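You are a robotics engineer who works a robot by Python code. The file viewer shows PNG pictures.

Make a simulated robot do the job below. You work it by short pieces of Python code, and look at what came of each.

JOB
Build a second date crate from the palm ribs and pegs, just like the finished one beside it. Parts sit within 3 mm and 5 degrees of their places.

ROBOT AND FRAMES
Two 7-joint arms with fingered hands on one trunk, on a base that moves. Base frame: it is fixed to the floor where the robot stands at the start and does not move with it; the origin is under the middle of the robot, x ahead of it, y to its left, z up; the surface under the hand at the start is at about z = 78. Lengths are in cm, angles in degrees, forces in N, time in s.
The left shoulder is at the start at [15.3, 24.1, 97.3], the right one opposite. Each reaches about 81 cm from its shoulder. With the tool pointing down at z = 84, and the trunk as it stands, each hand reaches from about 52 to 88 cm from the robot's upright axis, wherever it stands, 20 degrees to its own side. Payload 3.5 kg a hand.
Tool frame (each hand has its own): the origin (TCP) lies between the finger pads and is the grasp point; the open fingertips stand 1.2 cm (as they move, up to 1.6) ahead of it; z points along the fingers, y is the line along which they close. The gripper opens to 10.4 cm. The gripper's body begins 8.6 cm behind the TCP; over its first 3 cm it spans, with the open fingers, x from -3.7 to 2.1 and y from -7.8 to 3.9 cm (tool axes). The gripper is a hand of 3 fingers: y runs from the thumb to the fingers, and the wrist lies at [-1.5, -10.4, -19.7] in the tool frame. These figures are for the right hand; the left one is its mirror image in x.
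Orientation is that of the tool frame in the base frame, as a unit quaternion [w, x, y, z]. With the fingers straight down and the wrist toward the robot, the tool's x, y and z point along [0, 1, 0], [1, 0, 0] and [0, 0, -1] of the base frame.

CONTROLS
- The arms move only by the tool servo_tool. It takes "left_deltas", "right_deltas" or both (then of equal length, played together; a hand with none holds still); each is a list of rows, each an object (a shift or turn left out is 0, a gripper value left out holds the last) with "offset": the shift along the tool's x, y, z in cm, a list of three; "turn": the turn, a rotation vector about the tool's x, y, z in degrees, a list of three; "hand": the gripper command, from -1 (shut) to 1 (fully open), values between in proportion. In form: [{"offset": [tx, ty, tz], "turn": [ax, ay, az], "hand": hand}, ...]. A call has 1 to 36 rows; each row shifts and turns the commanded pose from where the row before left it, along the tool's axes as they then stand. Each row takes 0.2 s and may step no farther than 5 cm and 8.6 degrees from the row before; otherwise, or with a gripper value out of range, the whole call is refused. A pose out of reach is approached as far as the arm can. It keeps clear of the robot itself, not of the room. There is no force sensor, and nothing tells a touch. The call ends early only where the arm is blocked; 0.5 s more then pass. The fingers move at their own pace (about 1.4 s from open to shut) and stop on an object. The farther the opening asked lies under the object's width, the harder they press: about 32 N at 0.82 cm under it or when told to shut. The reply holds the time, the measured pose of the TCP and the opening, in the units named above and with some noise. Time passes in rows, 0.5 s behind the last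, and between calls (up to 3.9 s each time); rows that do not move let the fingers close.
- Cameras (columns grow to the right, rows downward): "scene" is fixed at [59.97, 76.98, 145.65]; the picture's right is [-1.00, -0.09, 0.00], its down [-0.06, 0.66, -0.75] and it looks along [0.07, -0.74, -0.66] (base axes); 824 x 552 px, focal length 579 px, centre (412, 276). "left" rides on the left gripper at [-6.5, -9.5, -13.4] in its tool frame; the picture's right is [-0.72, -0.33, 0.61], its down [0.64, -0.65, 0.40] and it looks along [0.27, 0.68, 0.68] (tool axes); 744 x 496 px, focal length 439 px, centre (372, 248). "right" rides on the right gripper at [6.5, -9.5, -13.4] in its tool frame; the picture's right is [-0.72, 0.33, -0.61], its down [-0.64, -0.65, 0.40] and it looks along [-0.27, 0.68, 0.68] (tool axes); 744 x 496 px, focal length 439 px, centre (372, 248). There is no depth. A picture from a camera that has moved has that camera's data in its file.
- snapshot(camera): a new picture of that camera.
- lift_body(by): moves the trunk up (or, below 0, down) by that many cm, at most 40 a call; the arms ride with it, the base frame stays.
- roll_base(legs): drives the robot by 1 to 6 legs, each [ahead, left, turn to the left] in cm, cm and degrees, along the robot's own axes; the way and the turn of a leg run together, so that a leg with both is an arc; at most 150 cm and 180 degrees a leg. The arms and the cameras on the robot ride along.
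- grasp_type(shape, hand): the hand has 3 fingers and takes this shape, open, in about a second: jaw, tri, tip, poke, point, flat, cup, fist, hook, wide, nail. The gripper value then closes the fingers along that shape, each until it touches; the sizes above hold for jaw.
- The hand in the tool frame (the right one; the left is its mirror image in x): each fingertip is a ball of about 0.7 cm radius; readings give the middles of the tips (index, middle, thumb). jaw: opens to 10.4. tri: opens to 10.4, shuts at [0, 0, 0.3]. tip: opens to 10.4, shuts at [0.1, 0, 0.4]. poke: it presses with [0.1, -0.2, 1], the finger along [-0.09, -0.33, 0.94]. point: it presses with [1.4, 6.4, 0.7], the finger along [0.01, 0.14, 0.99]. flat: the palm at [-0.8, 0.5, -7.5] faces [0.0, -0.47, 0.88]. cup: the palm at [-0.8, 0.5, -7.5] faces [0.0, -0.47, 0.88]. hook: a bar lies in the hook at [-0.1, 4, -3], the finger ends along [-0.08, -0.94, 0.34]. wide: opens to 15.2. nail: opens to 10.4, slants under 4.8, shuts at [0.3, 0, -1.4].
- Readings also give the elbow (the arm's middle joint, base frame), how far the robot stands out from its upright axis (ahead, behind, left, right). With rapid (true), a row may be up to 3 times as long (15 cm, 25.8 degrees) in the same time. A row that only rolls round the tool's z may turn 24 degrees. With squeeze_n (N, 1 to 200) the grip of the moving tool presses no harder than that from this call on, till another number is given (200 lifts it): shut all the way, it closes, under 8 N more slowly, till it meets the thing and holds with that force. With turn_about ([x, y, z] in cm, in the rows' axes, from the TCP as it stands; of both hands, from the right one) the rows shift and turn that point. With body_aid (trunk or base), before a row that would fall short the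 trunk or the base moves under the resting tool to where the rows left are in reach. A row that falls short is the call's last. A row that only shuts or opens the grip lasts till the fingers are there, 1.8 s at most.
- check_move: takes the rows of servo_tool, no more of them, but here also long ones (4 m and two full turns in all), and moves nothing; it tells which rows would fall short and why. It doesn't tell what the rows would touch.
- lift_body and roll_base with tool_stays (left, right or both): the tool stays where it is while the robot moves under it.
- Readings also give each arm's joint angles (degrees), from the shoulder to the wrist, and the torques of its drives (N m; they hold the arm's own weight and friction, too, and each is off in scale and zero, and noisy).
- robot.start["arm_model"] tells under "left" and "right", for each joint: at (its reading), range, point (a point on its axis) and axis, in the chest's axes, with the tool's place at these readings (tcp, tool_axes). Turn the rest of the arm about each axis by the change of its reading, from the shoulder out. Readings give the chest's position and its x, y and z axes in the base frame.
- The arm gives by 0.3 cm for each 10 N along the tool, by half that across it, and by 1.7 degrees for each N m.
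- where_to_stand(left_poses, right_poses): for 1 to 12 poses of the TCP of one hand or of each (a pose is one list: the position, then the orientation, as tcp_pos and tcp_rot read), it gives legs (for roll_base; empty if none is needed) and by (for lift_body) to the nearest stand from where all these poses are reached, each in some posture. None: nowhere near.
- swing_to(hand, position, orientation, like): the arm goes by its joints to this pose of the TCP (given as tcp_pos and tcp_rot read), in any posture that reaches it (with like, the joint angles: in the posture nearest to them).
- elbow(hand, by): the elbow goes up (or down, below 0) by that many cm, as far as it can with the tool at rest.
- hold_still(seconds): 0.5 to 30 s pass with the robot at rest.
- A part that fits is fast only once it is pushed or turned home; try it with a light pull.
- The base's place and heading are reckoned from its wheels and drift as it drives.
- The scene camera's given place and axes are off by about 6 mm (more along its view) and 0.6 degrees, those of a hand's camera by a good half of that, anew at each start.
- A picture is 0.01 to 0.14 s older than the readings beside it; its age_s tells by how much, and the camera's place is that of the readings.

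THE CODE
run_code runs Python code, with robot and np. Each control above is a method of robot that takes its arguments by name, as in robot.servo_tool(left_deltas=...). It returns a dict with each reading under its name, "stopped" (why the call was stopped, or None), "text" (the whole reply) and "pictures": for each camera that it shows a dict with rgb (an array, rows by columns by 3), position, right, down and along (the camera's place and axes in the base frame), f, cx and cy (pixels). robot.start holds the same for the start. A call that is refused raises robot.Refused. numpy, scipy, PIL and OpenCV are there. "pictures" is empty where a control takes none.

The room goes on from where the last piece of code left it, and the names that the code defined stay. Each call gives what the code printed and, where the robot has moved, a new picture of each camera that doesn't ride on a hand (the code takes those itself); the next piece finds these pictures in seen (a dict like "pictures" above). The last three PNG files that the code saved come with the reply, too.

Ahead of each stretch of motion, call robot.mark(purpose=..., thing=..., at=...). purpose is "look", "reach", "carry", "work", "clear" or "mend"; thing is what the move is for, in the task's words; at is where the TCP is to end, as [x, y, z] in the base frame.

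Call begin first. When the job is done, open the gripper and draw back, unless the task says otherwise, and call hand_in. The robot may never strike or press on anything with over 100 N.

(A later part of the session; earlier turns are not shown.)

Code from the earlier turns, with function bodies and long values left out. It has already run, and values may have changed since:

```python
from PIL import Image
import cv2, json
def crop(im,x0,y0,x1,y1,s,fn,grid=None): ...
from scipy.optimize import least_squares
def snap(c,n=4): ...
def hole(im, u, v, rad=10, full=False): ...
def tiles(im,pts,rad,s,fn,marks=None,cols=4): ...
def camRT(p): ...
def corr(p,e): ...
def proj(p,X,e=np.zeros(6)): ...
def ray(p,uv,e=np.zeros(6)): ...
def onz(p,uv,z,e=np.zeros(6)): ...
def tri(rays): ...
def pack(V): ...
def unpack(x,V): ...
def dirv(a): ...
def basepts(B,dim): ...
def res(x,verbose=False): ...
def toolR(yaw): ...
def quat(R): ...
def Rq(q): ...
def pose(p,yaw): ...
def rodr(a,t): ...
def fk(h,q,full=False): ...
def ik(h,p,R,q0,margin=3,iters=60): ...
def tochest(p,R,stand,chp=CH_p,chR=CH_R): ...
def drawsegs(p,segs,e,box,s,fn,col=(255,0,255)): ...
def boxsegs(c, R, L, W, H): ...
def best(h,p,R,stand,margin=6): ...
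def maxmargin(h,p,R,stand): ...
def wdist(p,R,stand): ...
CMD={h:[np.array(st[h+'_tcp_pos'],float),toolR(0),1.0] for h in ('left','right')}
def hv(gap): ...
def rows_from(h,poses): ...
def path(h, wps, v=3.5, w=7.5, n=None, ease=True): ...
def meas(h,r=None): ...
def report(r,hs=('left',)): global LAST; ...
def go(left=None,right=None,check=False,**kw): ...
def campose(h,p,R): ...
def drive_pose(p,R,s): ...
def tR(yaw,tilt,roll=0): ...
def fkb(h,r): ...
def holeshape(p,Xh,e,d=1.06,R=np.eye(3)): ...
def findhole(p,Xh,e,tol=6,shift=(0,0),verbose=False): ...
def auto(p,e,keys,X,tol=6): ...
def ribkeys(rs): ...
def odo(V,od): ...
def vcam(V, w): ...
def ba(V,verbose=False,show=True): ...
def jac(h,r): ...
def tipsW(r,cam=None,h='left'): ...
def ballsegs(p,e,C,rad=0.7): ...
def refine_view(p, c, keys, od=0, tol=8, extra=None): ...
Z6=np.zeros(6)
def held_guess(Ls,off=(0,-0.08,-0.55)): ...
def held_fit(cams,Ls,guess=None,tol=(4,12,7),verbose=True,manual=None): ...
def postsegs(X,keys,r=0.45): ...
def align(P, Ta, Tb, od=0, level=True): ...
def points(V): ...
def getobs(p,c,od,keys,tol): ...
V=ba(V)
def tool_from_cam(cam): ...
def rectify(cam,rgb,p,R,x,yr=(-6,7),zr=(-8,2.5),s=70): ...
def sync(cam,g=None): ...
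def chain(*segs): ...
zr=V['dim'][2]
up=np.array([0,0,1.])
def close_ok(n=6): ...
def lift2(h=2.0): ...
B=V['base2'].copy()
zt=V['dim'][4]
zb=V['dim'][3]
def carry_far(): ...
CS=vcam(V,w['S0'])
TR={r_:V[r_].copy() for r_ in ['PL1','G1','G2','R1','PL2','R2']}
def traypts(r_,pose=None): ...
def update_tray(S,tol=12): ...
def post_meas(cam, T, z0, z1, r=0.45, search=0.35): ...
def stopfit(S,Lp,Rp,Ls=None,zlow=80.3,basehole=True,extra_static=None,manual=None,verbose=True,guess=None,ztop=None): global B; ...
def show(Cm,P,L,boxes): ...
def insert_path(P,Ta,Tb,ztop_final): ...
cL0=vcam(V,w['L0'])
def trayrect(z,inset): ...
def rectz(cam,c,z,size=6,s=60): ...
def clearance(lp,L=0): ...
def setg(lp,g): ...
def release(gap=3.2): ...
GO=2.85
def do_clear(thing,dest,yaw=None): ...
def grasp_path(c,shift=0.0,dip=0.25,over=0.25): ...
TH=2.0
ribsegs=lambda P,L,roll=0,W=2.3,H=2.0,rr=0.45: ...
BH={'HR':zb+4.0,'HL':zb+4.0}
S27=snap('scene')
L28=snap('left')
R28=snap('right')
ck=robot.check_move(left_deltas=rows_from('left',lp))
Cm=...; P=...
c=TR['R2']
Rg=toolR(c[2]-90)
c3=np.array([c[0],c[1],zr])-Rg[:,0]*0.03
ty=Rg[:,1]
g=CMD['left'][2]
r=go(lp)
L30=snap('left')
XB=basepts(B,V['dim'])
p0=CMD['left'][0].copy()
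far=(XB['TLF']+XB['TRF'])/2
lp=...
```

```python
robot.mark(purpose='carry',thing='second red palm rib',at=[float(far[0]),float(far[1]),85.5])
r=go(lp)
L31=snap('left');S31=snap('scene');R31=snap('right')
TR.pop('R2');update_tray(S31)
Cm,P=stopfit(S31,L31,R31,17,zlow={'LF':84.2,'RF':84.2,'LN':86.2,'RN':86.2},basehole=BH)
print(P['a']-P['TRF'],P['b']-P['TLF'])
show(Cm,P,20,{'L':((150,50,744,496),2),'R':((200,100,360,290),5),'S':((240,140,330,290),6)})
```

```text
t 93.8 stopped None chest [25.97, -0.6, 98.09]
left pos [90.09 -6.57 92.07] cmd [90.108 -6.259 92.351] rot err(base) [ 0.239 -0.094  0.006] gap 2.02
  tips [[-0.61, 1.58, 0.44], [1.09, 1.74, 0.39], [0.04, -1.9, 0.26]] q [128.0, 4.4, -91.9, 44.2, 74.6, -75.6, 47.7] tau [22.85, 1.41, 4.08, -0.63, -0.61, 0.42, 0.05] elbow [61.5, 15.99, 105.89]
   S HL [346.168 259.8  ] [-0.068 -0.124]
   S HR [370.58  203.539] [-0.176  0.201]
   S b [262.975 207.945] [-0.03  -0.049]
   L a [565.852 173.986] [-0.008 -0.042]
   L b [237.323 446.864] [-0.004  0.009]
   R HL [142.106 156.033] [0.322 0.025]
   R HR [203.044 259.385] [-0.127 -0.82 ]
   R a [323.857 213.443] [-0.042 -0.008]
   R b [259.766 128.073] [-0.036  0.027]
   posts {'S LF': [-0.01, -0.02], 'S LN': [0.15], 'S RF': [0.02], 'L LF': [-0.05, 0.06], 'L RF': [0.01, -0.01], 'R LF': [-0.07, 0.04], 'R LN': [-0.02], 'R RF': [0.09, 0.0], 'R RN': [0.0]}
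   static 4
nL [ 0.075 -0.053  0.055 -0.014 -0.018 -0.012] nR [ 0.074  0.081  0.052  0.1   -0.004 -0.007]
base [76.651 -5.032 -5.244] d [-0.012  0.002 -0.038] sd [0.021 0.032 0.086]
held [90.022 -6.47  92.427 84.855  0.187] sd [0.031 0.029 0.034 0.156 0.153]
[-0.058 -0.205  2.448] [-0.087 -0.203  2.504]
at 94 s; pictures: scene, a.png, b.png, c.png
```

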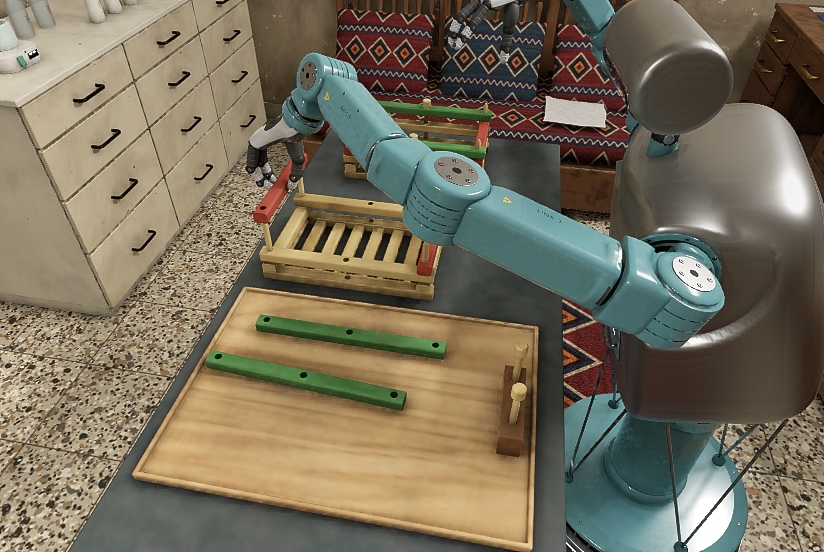

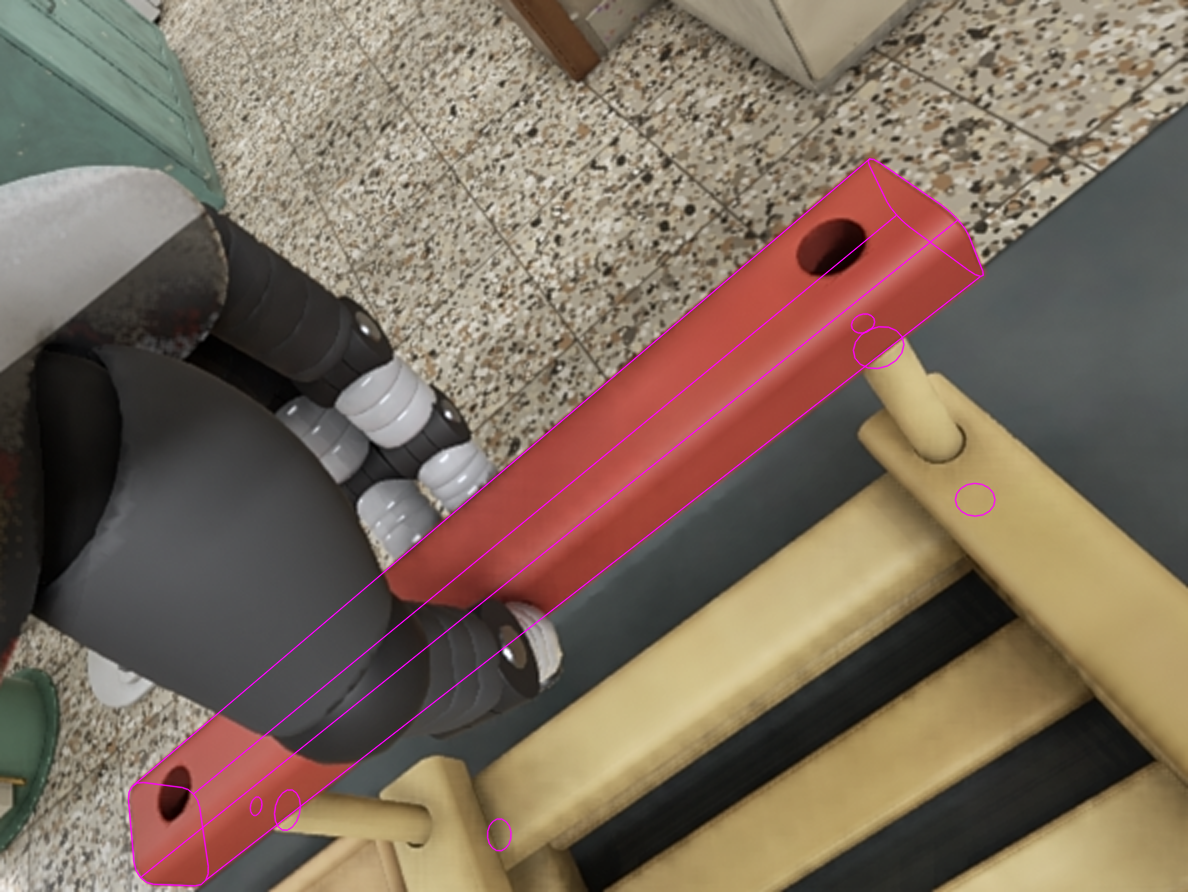

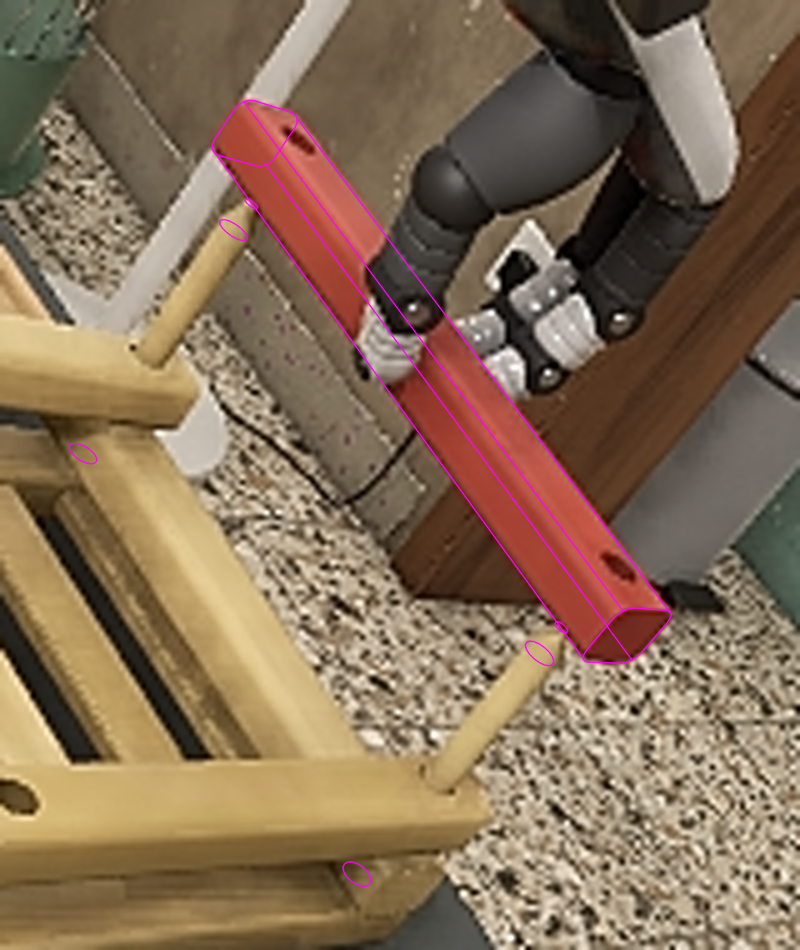

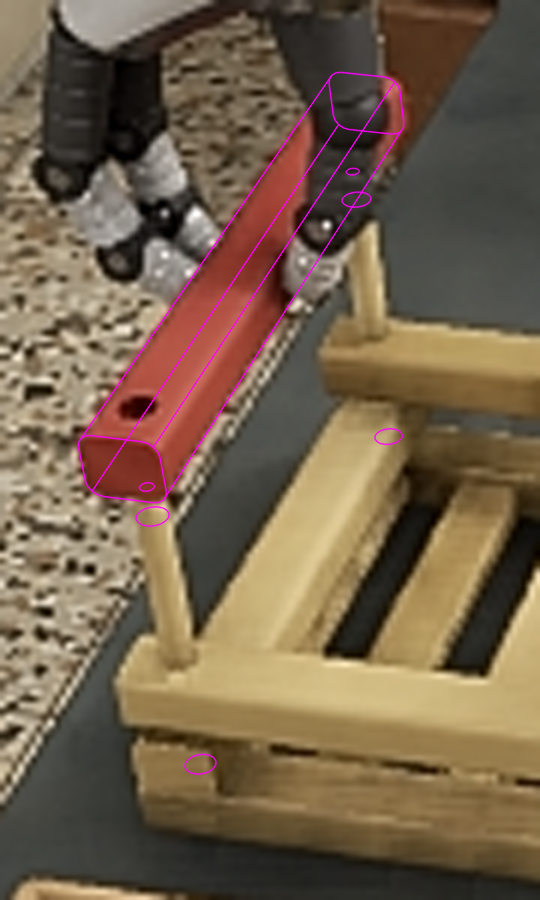

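```python
sync(Cm['L'])
lp=insert_path(P,P['TRF'],P['TLF'],zb+3*TH-0.08)
r=go(lp)
L32=snap('left');S32=snap('scene');R32=snap('right')
Image.fromarray(L32['rgb']).save('l.png');crop(R32['rgb'],0,60,350,330,4,'r.png')
```

```text
sync dp [-0.    -0.221 -0.372] dr [ 0.18  -0.091  0.288]
corr [0.072 0.203 0.   ] [-0.186  0.017 -0.099]
t 96.3 stopped None chest [25.89, -0.5, 98.33]
left pos [90.31 -6.28 85.44] cmd [90.18  -6.277 85.429] rot err(base) [ 0.313 -0.267 -0.184] gap 0.24
  tips [[-0.59, 0.8, 0.45], [1.08, 0.81, 0.45], [-0.01, -1.15, 0.37]] q [122.2, 8.1, -94.9, 52.4, 70.7, -70.6, 54.5] tau [21.92, 0.78, 5.05, -0.99, -0.45, 0.32, 0.0] elbow [62.18, 17.74, 102.65]
at 96 s; pictures: scene, l.png, r.png
```

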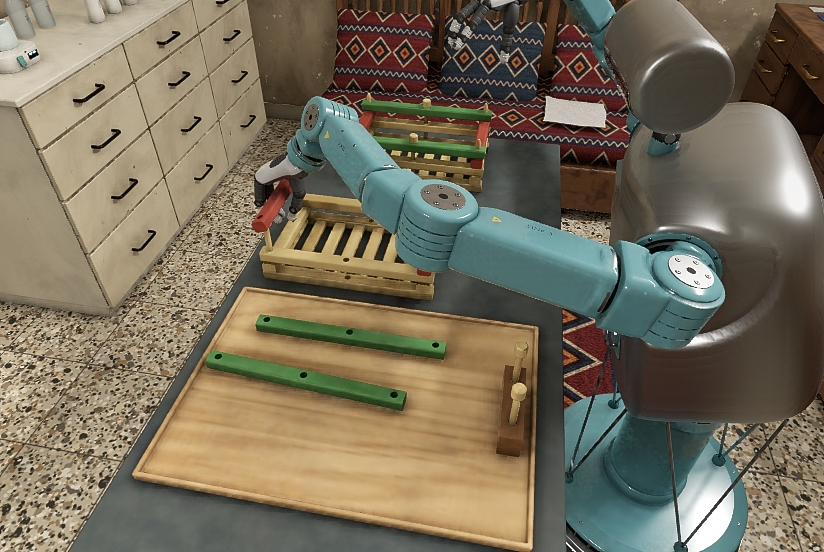

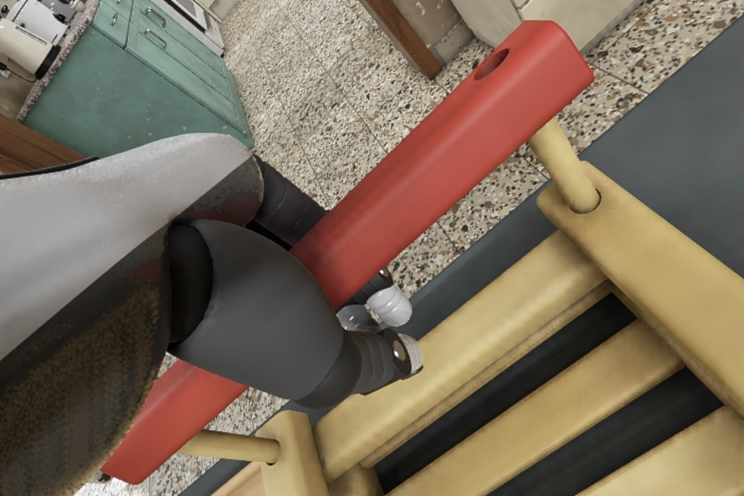

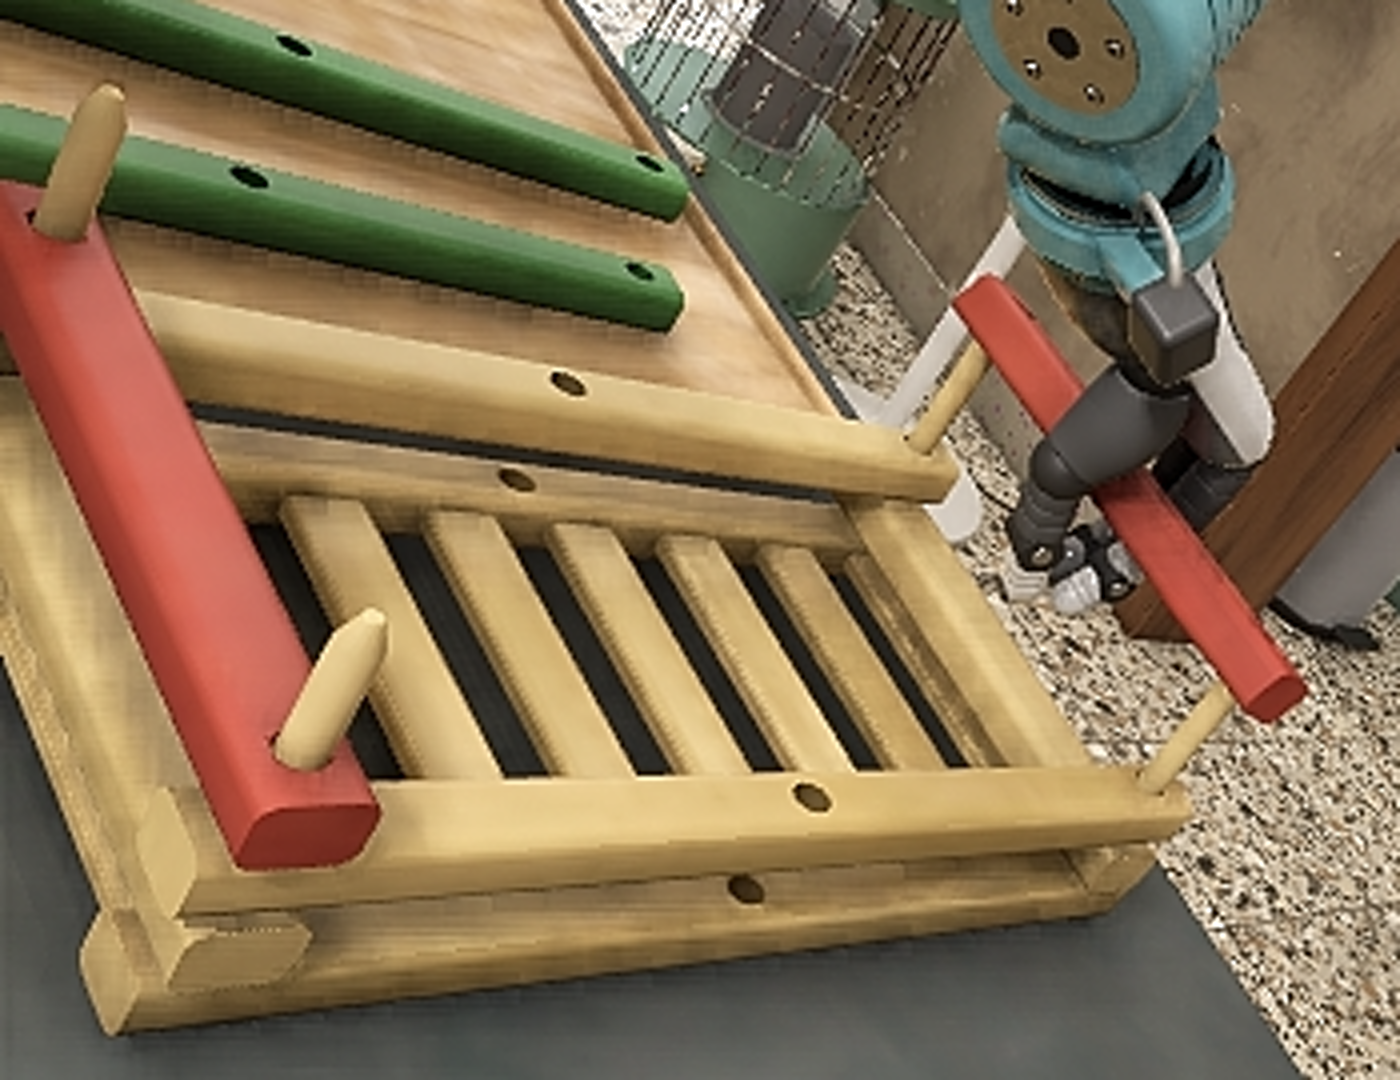

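```python
Cm,P=stopfit(S32,L32,R32,None,zlow={'LF':84.2,'RF':84.2,'LN':86.2,'RN':86.2},basehole=BH);print(tool_from_cam(Cm['L']))
crop(S32['rgb'],240,150,330,260,10,'a.png',10);crop(R32['rgb'],225,115,345,260,8,'b.png',10);crop(L32['rgb'],440,0,640,230,5,'c.png',20)
```

```text
S HL [346.166 259.837] [ 0.07  -0.166]
   R HL [142.05  156.065] [0.066 0.084]
   R HR [203.041 259.421] [-0.288 -0.812]
   posts {'S LF': [0.0, 0.01], 'L LF': [-0.03, 0.06], 'L RF': [-0.01, -0.0], 'R LF': [0.01, 0.04], 'R LN': [-0.06], 'R RF': [0.05, -0.04], 'R RN': [0.02]}
   static 4
nL [ 0.229  0.01  -0.001  0.016 -0.018 -0.026] nR [ 0.045  0.046  0.095  0.07  -0.024 -0.003]
base [76.643 -5.037 -5.141] d [-0.007 -0.005  0.103] sd [0.029 0.037 0.104]
(array([90.303, -6.194, 85.279]), array([[ 0.104,  0.995,  0.002],
       [ 0.995, -0.104,  0.005],
       [ 0.005,  0.002, -1.   ]]))
at 96 s; pictures: a.png, b.png, c.png
```

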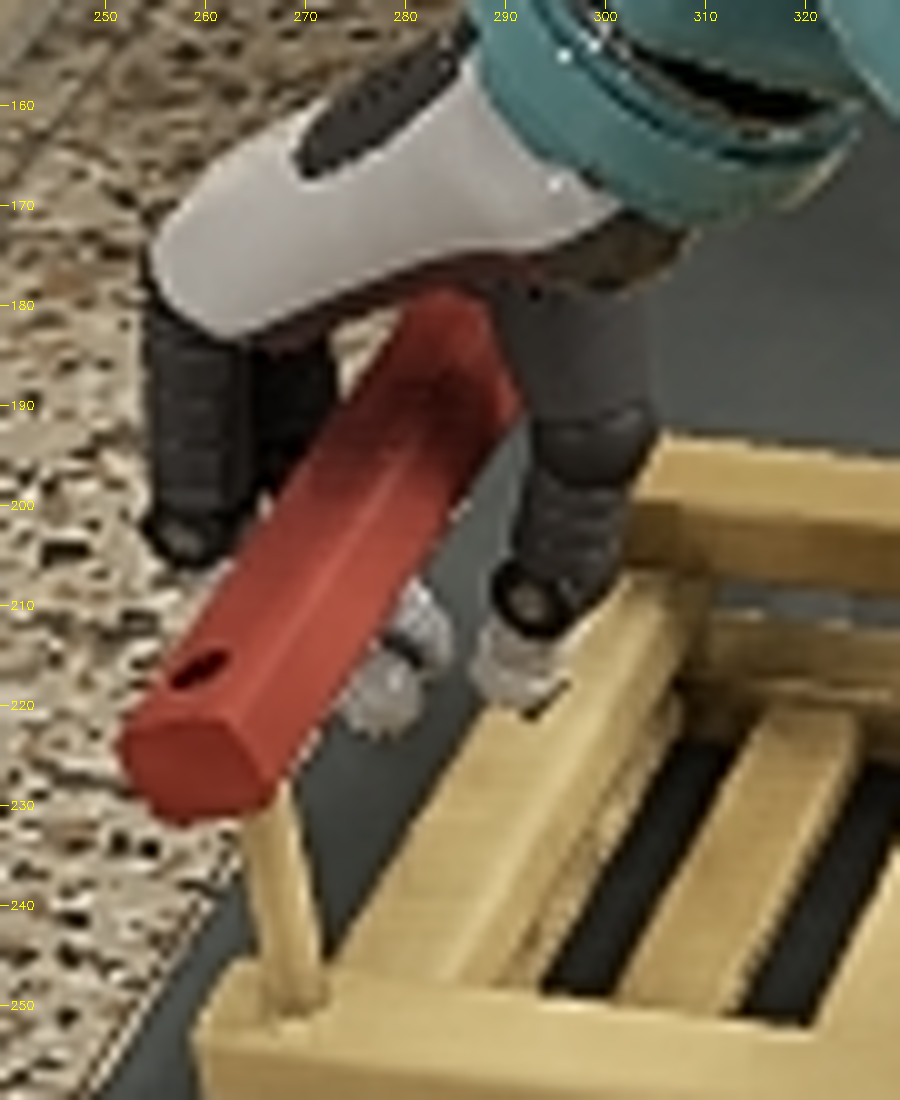

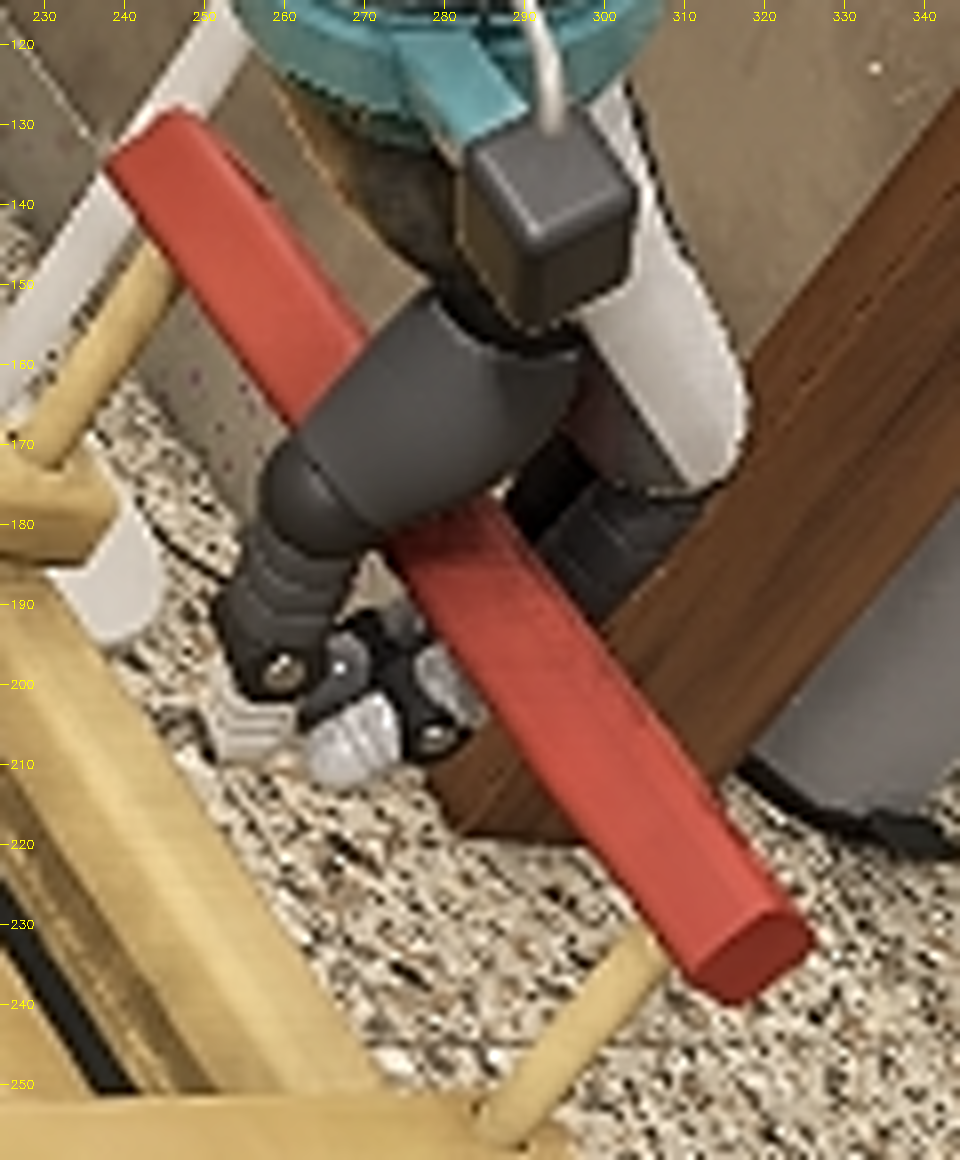

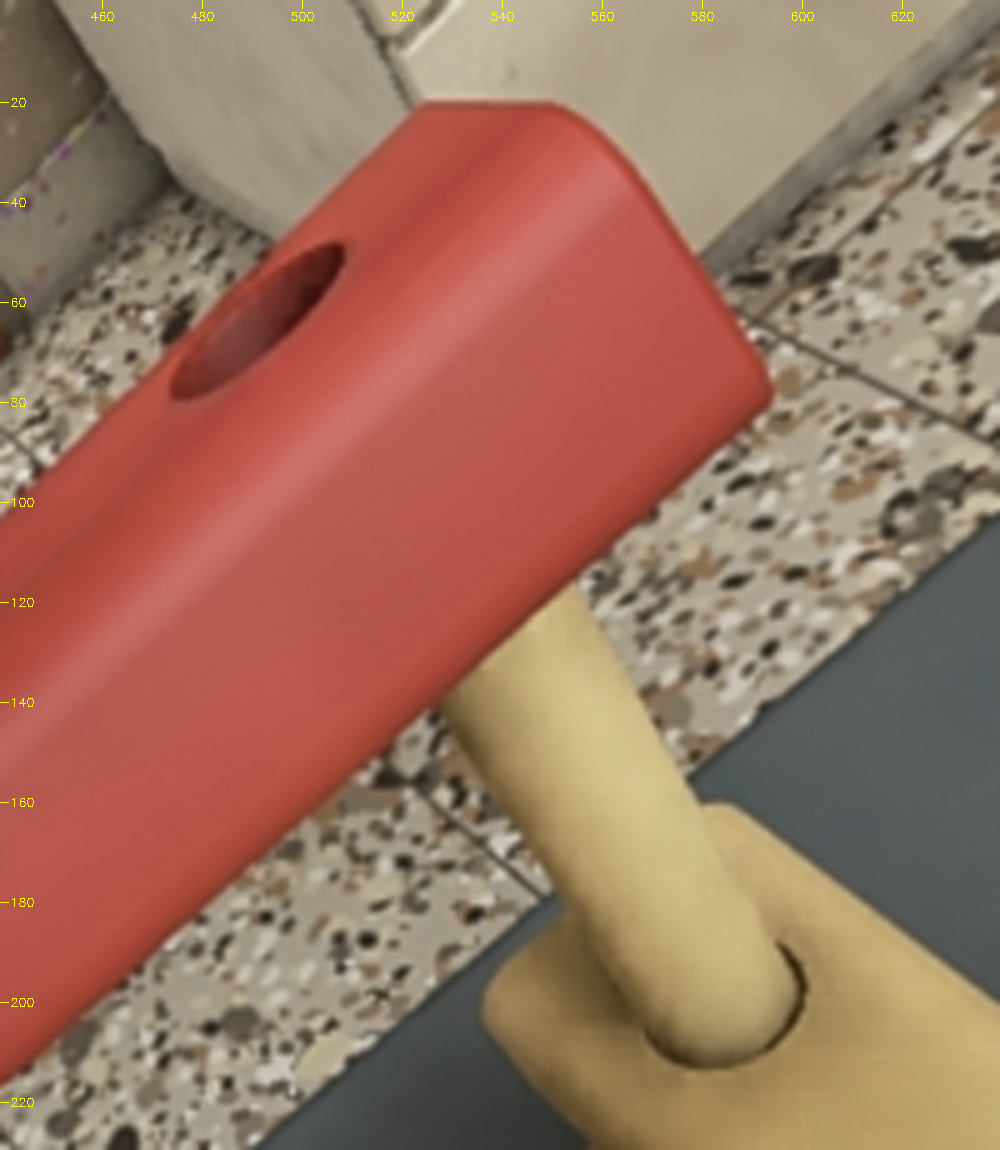

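```python
def ribR(x): return rodr([0,0,1],np.radians(x[3]))@rodr([0,1,0],np.radians(-x[4]))@rodr([1,0,0],np.radians(x[5]))
def ribverts(x,L,W=2.3,H=2.0,rr=0.45):
    prof=[]
    for cy,cz,a0 in [(W/2-rr,H/2-rr,0),(-W/2+rr,H/2-rr,90),(-W/2+rr,-H/2+rr,180),(W/2-rr,-H/2+rr,270)]:
        for a in np.radians(a0+np.linspace(0,90,5)): prof.append((cy+rr*np.cos(a),cz+rr*np.sin(a)))
    return x[:3]+np.array([[e,y,z] for e in (-L/2,L/2) for y,z in prof])@ribR(x).T
from scipy.spatial import ConvexHull
def colmask(im,col):
    f=im.astype(np.float32)
    return (f[...,0]-f[...,1]*1.45-8) if col=='red' else (f[...,1]-f[...,0]*1.25-4)
def sil_fit(Cm,x0,L,col,holes=(),cams='SLR'):
    pts={}
    for c in cams:
        cam=Cm[c];m=cv2.resize(colmask(cam['rgb'],col),None,fx=3,fy=3,interpolation=cv2.INTER_LINEAR)>0
        cs,_=cv2.findContours(m.astype(np.uint8),cv2.RETR_EXTERNAL,cv2.CHAIN_APPROX_NONE)
        q=np.vstack([k[:,0,:] for k in cs if len(k)>40]);q=(q+0.5)/3
        H,W=cam['rgb'].shape[:2];pts[c]=q[(q[:,0]>2)&(q[:,1]>2)&(q[:,0]<W-2)&(q[:,1]<H-2)][::(12 if c=='L' else 4)]
    def sd(c,x,q):
        eq=ConvexHull(proj(Cm[c],ribverts(x,L))).equations;return (q@eq[:,:2].T+eq[:,2]).max(1)
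    x=np.array(x0,float)
    for thr in (0.6,0.3,0.15,0.1):
        sel={};sc={}
        for c in cams:
            sc[c]=np.linalg.norm(x[:3]-Cm[c]['position'])/Cm[c]['f'];sel[c]=pts[c][abs(sd(c,x,pts[c]))*sc[c]<thr+0.4*sc[c]]
        def res(x):
            o=[sd(c,x,sel[c])*sc[c]/0.05 for c in cams]
            for c,k,uv in holes: o.append((proj(Cm[c],x[:3]+ribR(x)@[k,0,1.0])-uv)*sc[c]/0.01)
            return np.concatenate(o)
        f=least_squares(res,x,loss='soft_l1');x=f.x
    print('sil',x,{c:(len(sel[c]),np.round(np.median(abs(sd(c,x,sel[c]))),2)) for c in cams})
    return x
def showx(Cm,x,L,P,boxes):
    v=ribverts(x,L);sg_=[list(v[:20])+[v[0]],list(v[20:])+[v[20]]]+[[v[i],v[i+20]] for i in (2,7,12,17)]+postsegs(P,['LF','RF','LN','RN'])
    th=np.linspace(0,2*np.pi,17)
    for k in (-(L-3)/2,(L-3)/2):
        for z in (-1,1): sg_.append([x[:3]+ribR(x)@[k+0.53*np.cos(t),0.53*np.sin(t),z] for t in th])
    for (c,(box,s)),fn in zip(boxes.items(),['a.png','b.png','c.png']): drawsegs(Cm[c],sg_,Z6,box,s,fn,(0,255,255))
xr=sil_fit(Cm,[90.5,-6.25,89.9,84.9,0,25],20,'red',holes=[('L',-8.5,np.array([491.8,64.2])),('S',8.5,np.array([260,216.8]))])
for k,T in ((-8.5,'TRF'),(8.5,'TLF')): print(T,'tip in rib frame',ribR(xr).T@(P[T]-xr[:3])-[k,0,0])
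pt,Rt=tool_from_cam(Cm['L']);print('rib centre in tool',Rt.T@(xr[:3]-pt))
showx(Cm,xr,20,P,{'L':((80,0,640,496),2),'R':((215,115,345,260),7),'S':((240,150,330,260),8)})
x31=None
Cm31,P31=stopfit(S31,L31,R31,17,zlow={'LF':84.2,'RF':84.2,'LN':86.2,'RN':86.2},basehole=BH,verbose=False,guess={'a':np.array([89.26,-14.94,92.4]),'b':np.array([90.78,2.0,92.45]),'m':np.array([90.02,-6.47,92.43])})
x31=sil_fit(Cm31,[90.02,-6.47,91.43,84.9,0,0],20,'red',holes=[('L',-8.5,np.array([565.85,173.99])),('L',8.5,np.array([237.32,446.86]))])
```

```text
sil [90.463 -6.244 89.725 85.243  0.65  21.854] {'S': (85, np.float64(0.31)), 'L': (204, np.float64(0.51)), 'R': (119, np.float64(0.36))}
TRF tip in rib frame [-0.03   0.518  0.139]
TLF tip in rib frame [-0.031  0.341  0.003]
rib centre in tool [-0.01   0.172 -4.446]
sil [90.012 -6.466 91.44  84.784  0.07  -0.035] {'S': (93, np.float64(0.22)), 'L': (191, np.float64(0.37)), 'R': (138, np.float64(0.24))}
at 96 s; pictures: a.png, b.png, c.png
```

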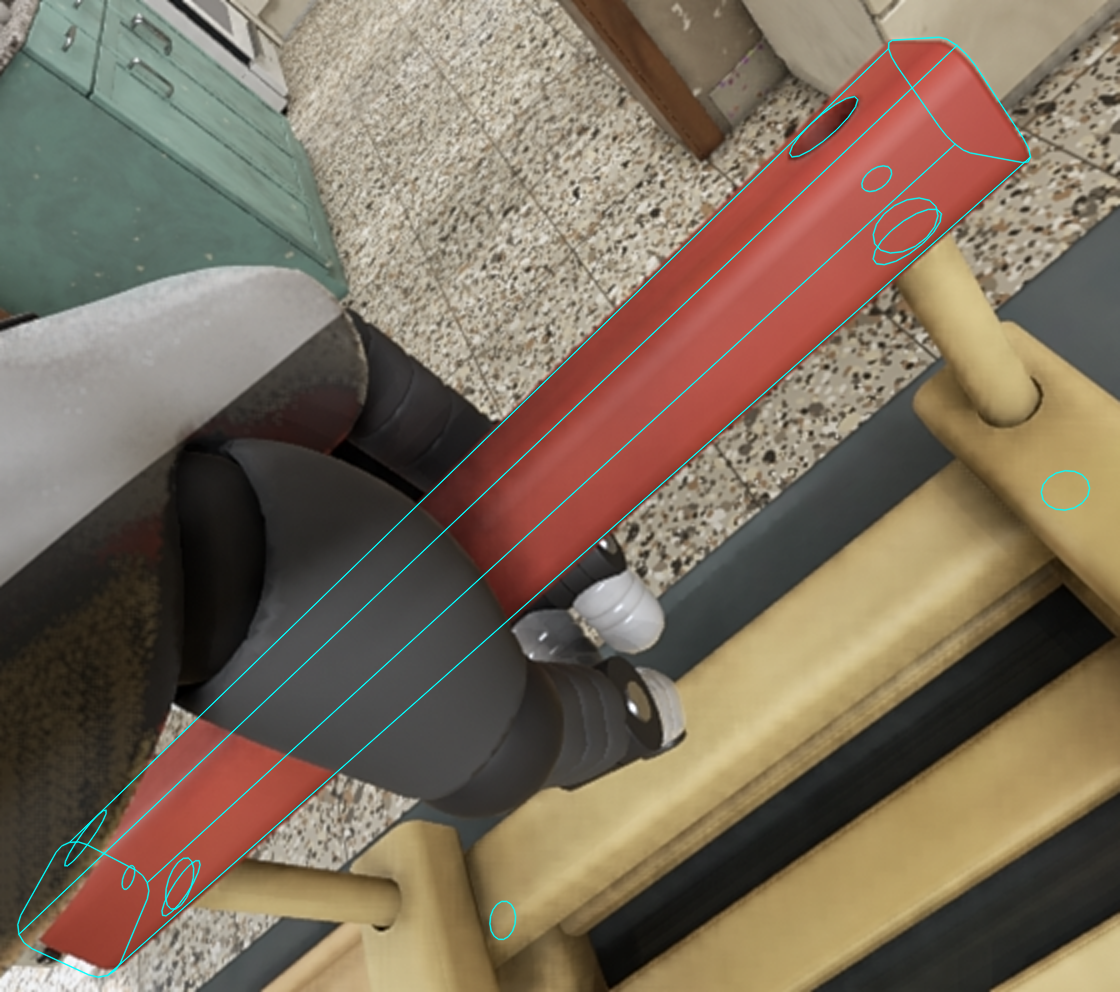

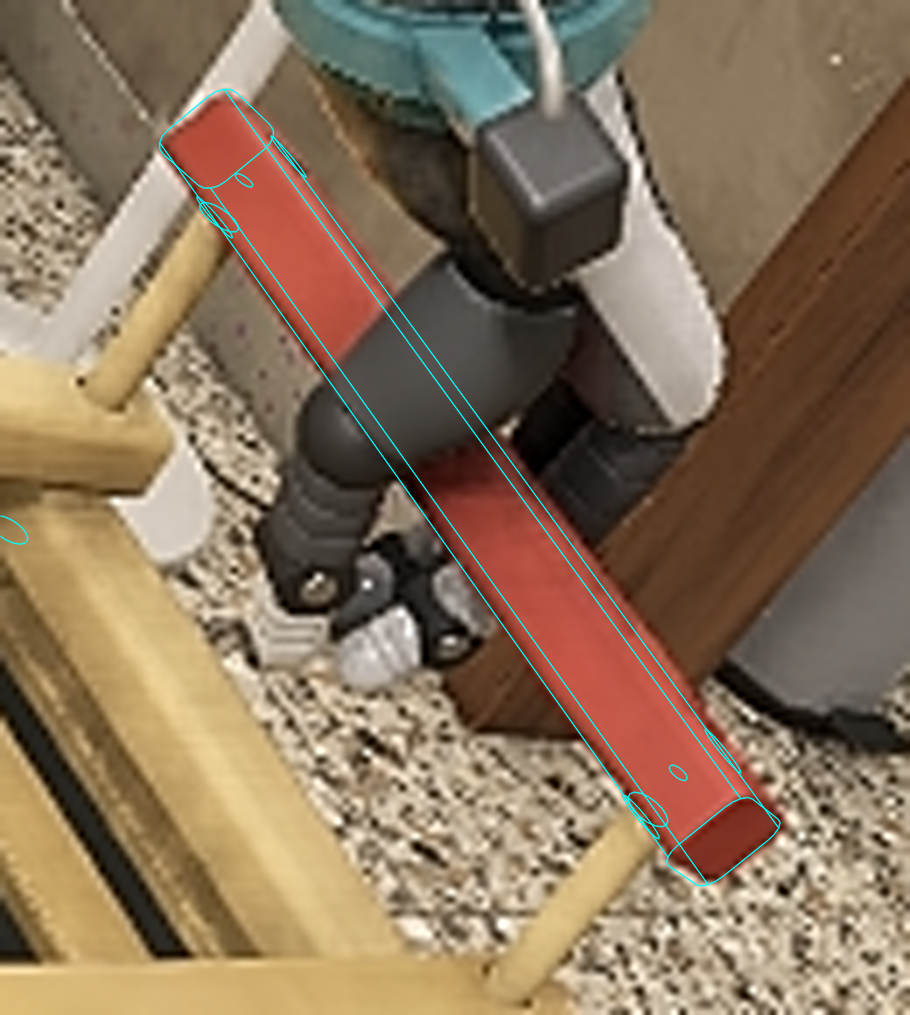

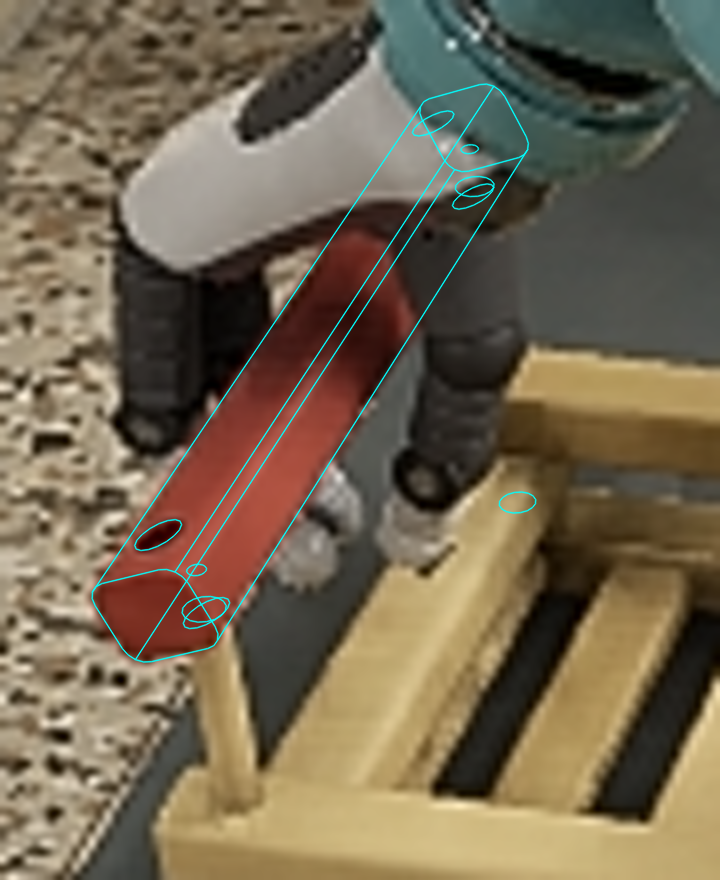

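```python
def rect2(cam,x,yr=(-6,6),zr=(-9,2.5),s=60):
    a=rectify(cam,cam['rgb'],pt,Rt,x,yr,zr,s)
    v=(ribverts(xr,20)-pt)@Rt;t=(x-v[0,0])/(v[20,0]-v[0,0]);sec=v[:20]+(v[20:]-v[:20])*t
    q=np.c_[(sec[:,1]-yr[0])*s,(sec[:,2]-zr[0])*s];cv2.polylines(a,[q.astype(np.int32)],True,(255,255,255),2);return a
Image.fromarray(np.hstack([rect2(Cm['R'],-0.9),rect2(Cm['S'],-0.9)])).save('a.png')
Image.fromarray(np.hstack([rect2(Cm['L'],-0.9),rect2(Cm['S'],1.25)])).save('b.png')
```

```text
at 96 s; pictures: a.png, b.png
```

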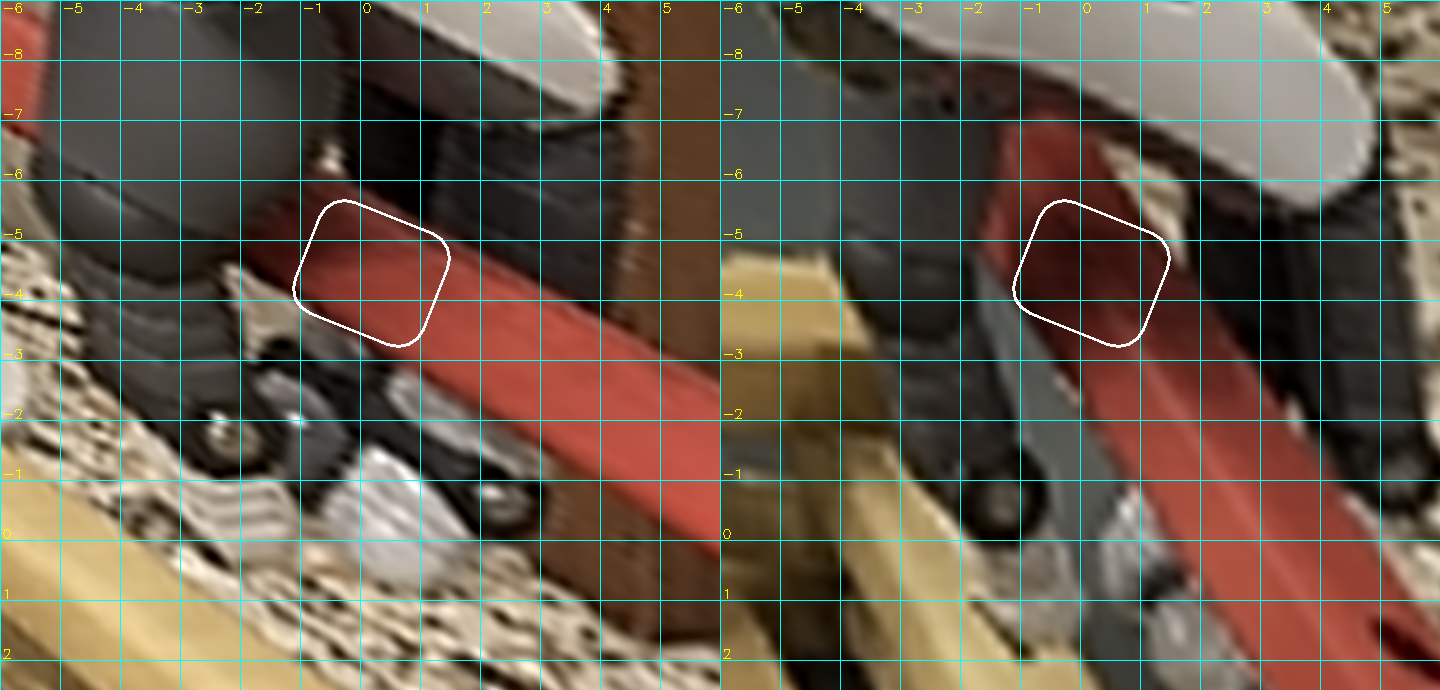

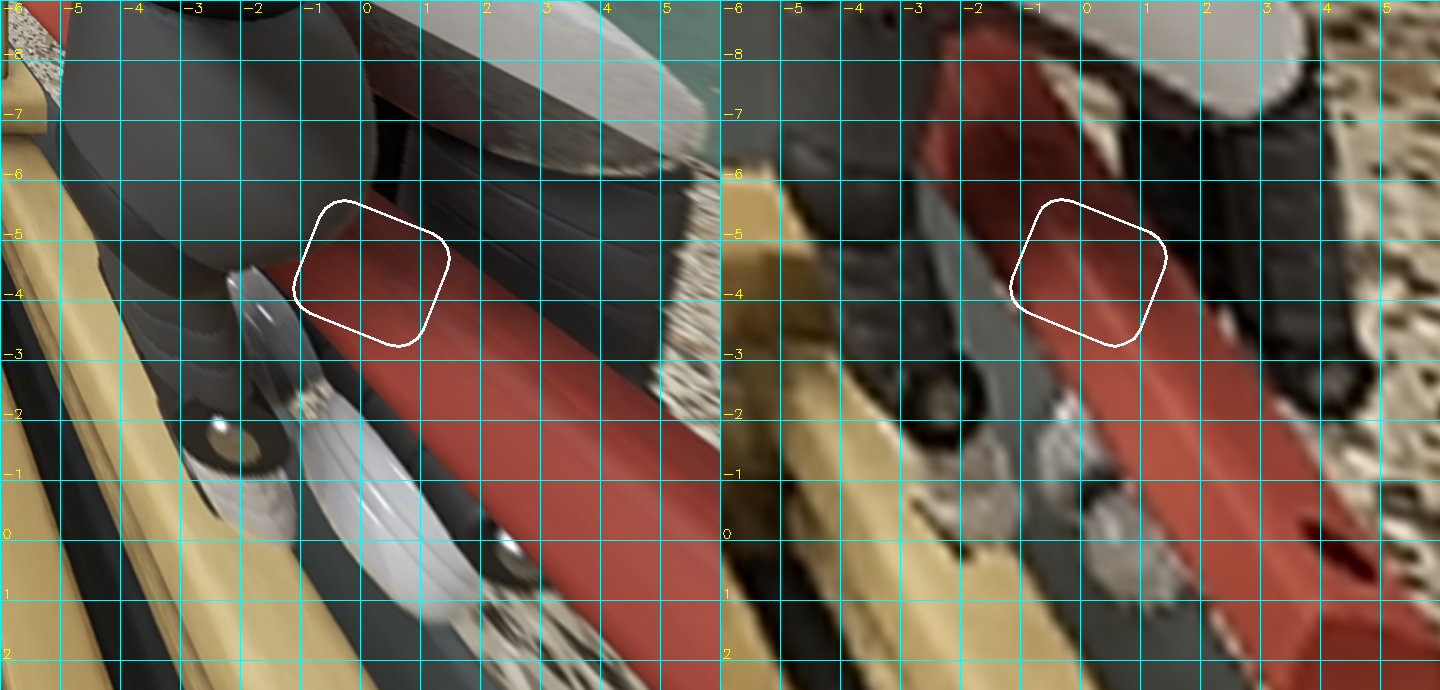

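```python
sync(Cm['L']);p0,R0_,g=CMD['left'];p0=p0.copy();ty=R0_[:,1]
robot.mark(purpose='mend',thing='second red palm rib',at=[float(a) for a in p0-ty*0.92+up*0.45])
lp=[(p0-ty*y+up*z,R0_,-1.0) for y,z in [(0.3,0),(0.52,0.12),(0.73,0.3),(0.92,0.45)]]
r=go(lp)
L33=snap('left');S33=snap('scene');R33=snap('right')
Cm,P=stopfit(S33,L33,R33,None,zlow={'LF':84.2,'RF':84.2,'LN':86.2,'RN':86.2},basehole=BH,ztop=88.5,verbose=False);print(B,tool_from_cam(Cm['L'])[0])
Image.fromarray(L33['rgb']).save('l.png');crop(S33['rgb'],240,150,330,260,8,'a.png',10);crop(R33['rgb'],215,115,345,260,7,'b.png',10)
```

```text
sync dp [ 0.123  0.083 -0.15 ] dr [ 0.295 -0.053 -0.149]
t 97.6 stopped None chest [25.92, -0.51, 98.32]
left pos [89.31 -6.38 85.76] cmd [89.388 -6.099 85.728] rot err(base) [ 0.027 -0.052 -0.035] gap 0.11
  tips [[-0.66, 0.51, 0.33], [1.06, 0.29, 0.21], [0.01, -0.62, 0.24]] q [122.9, 9.5, -94.8, 56.1, 70.3, -72.0, 56.6] tau [23.35, 0.54, 5.91, -0.37, -0.23, 0.19, -0.03] elbow [62.47, 18.97, 103.18]
[76.052 -4.978 -5.493] [88.726 -5.946 85.807]
at 98 s; pictures: scene, l.png, a.png, b.png
```

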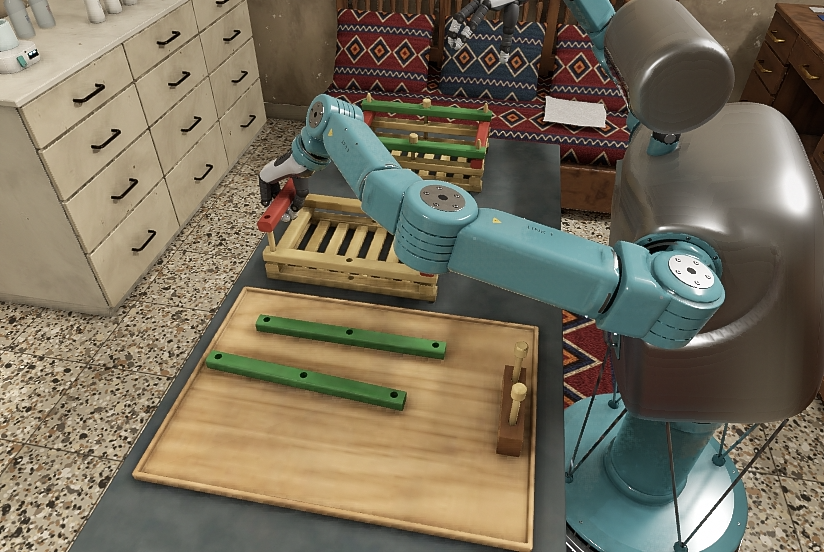

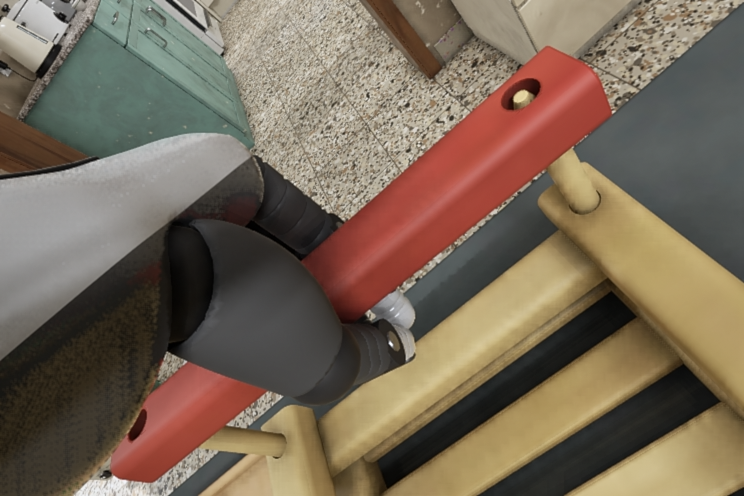

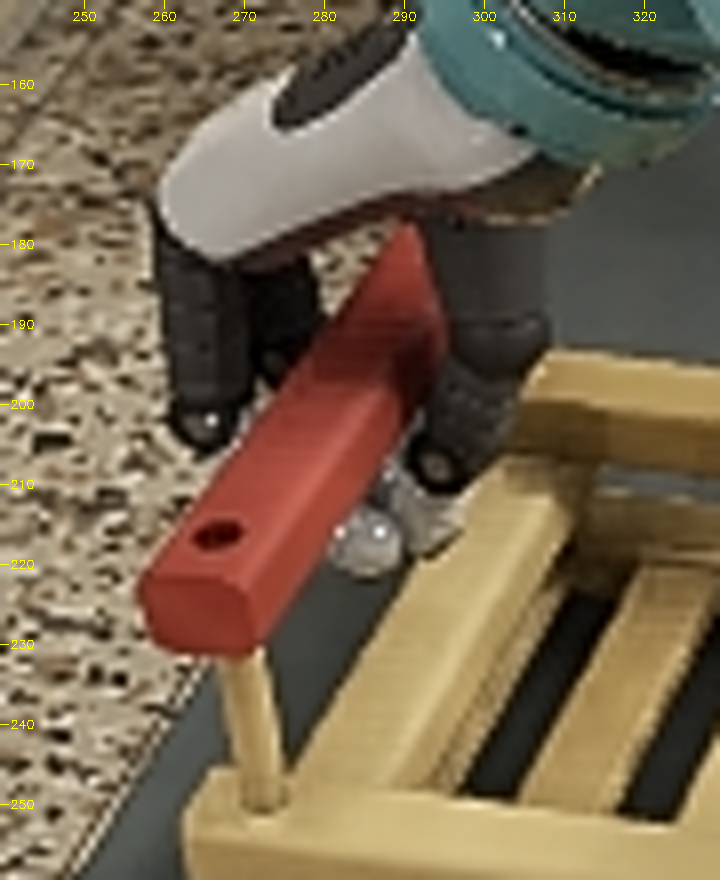

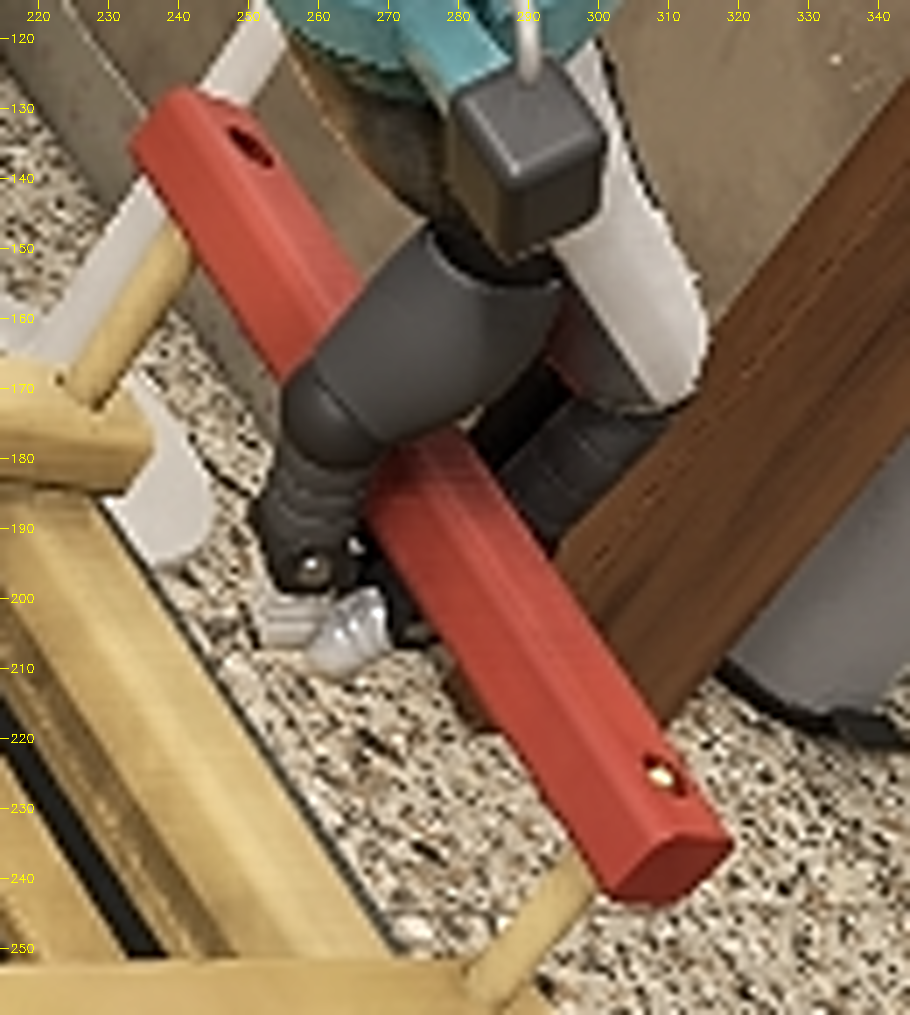

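```python
ZL={'LF':84.2,'RF':84.2,'LN':86.2,'RN':86.2}
Cm,P=stopfit(S33,L33,R33,None,zlow=ZL,basehole=BH,ztop=88.5,verbose=False)
Cm,P=stopfit(S33,L33,R33,None,zlow=ZL,basehole=BH,ztop=88.5)
pt,Rt=tool_from_cam(Cm['L']);print(pt)
xr=sil_fit(Cm,[89.6,-6.2,89.3,84.6,2,5],20,'red',holes=[('S',8.5,hole(S33['rgb'],266.5,216,7))])
for k,T in ((-8.5,'TRF'),(8.5,'TLF')): print(T,'tip in rib frame',ribR(xr).T@(P[T]-xr[:3])-[k,0,0])
print('rib centre in tool',Rt.T@(xr[:3]-pt))
showx(Cm,xr,20,P,{'L':((80,0,640,496),2),'R':((215,115,345,260),7)})
```

```text
S HL [349.281 260.121] [ 0.312 -0.033]
   R HL [137.544 155.223] [-0.149 -0.048]
   R HR [197.912 259.375] [-0.518 -0.678]
   posts {'S LF': [0.02], 'L LF': [0.01], 'L RF': [-0.01], 'R LF': [0.07], 'R RF': [0.0], 'R RN': [0.02]}
   static 4
nL [ 0.092  0.032 -0.     0.009 -0.023 -0.009] nR [ 0.088  0.053  0.061  0.099 -0.003  0.01 ]
base [76.013 -4.986 -5.479] d [-0.002  0.001 -0.015] sd [0.035 0.04  0.118]
[89.407 -6.148 85.816]
sil [89.529 -6.285 89.387 84.824  2.785  0.187] {'S': (79, np.float64(0.25)), 'L': (220, np.float64(0.35)), 'R': (138, np.float64(0.23))}
TRF tip in rib frame [0.04  0.127 0.976]
TLF tip in rib frame [0.021 0.034 0.15 ]
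rib centre in tool [-0.107  0.138 -3.572]
at 98 s; pictures: a.png, b.png
```

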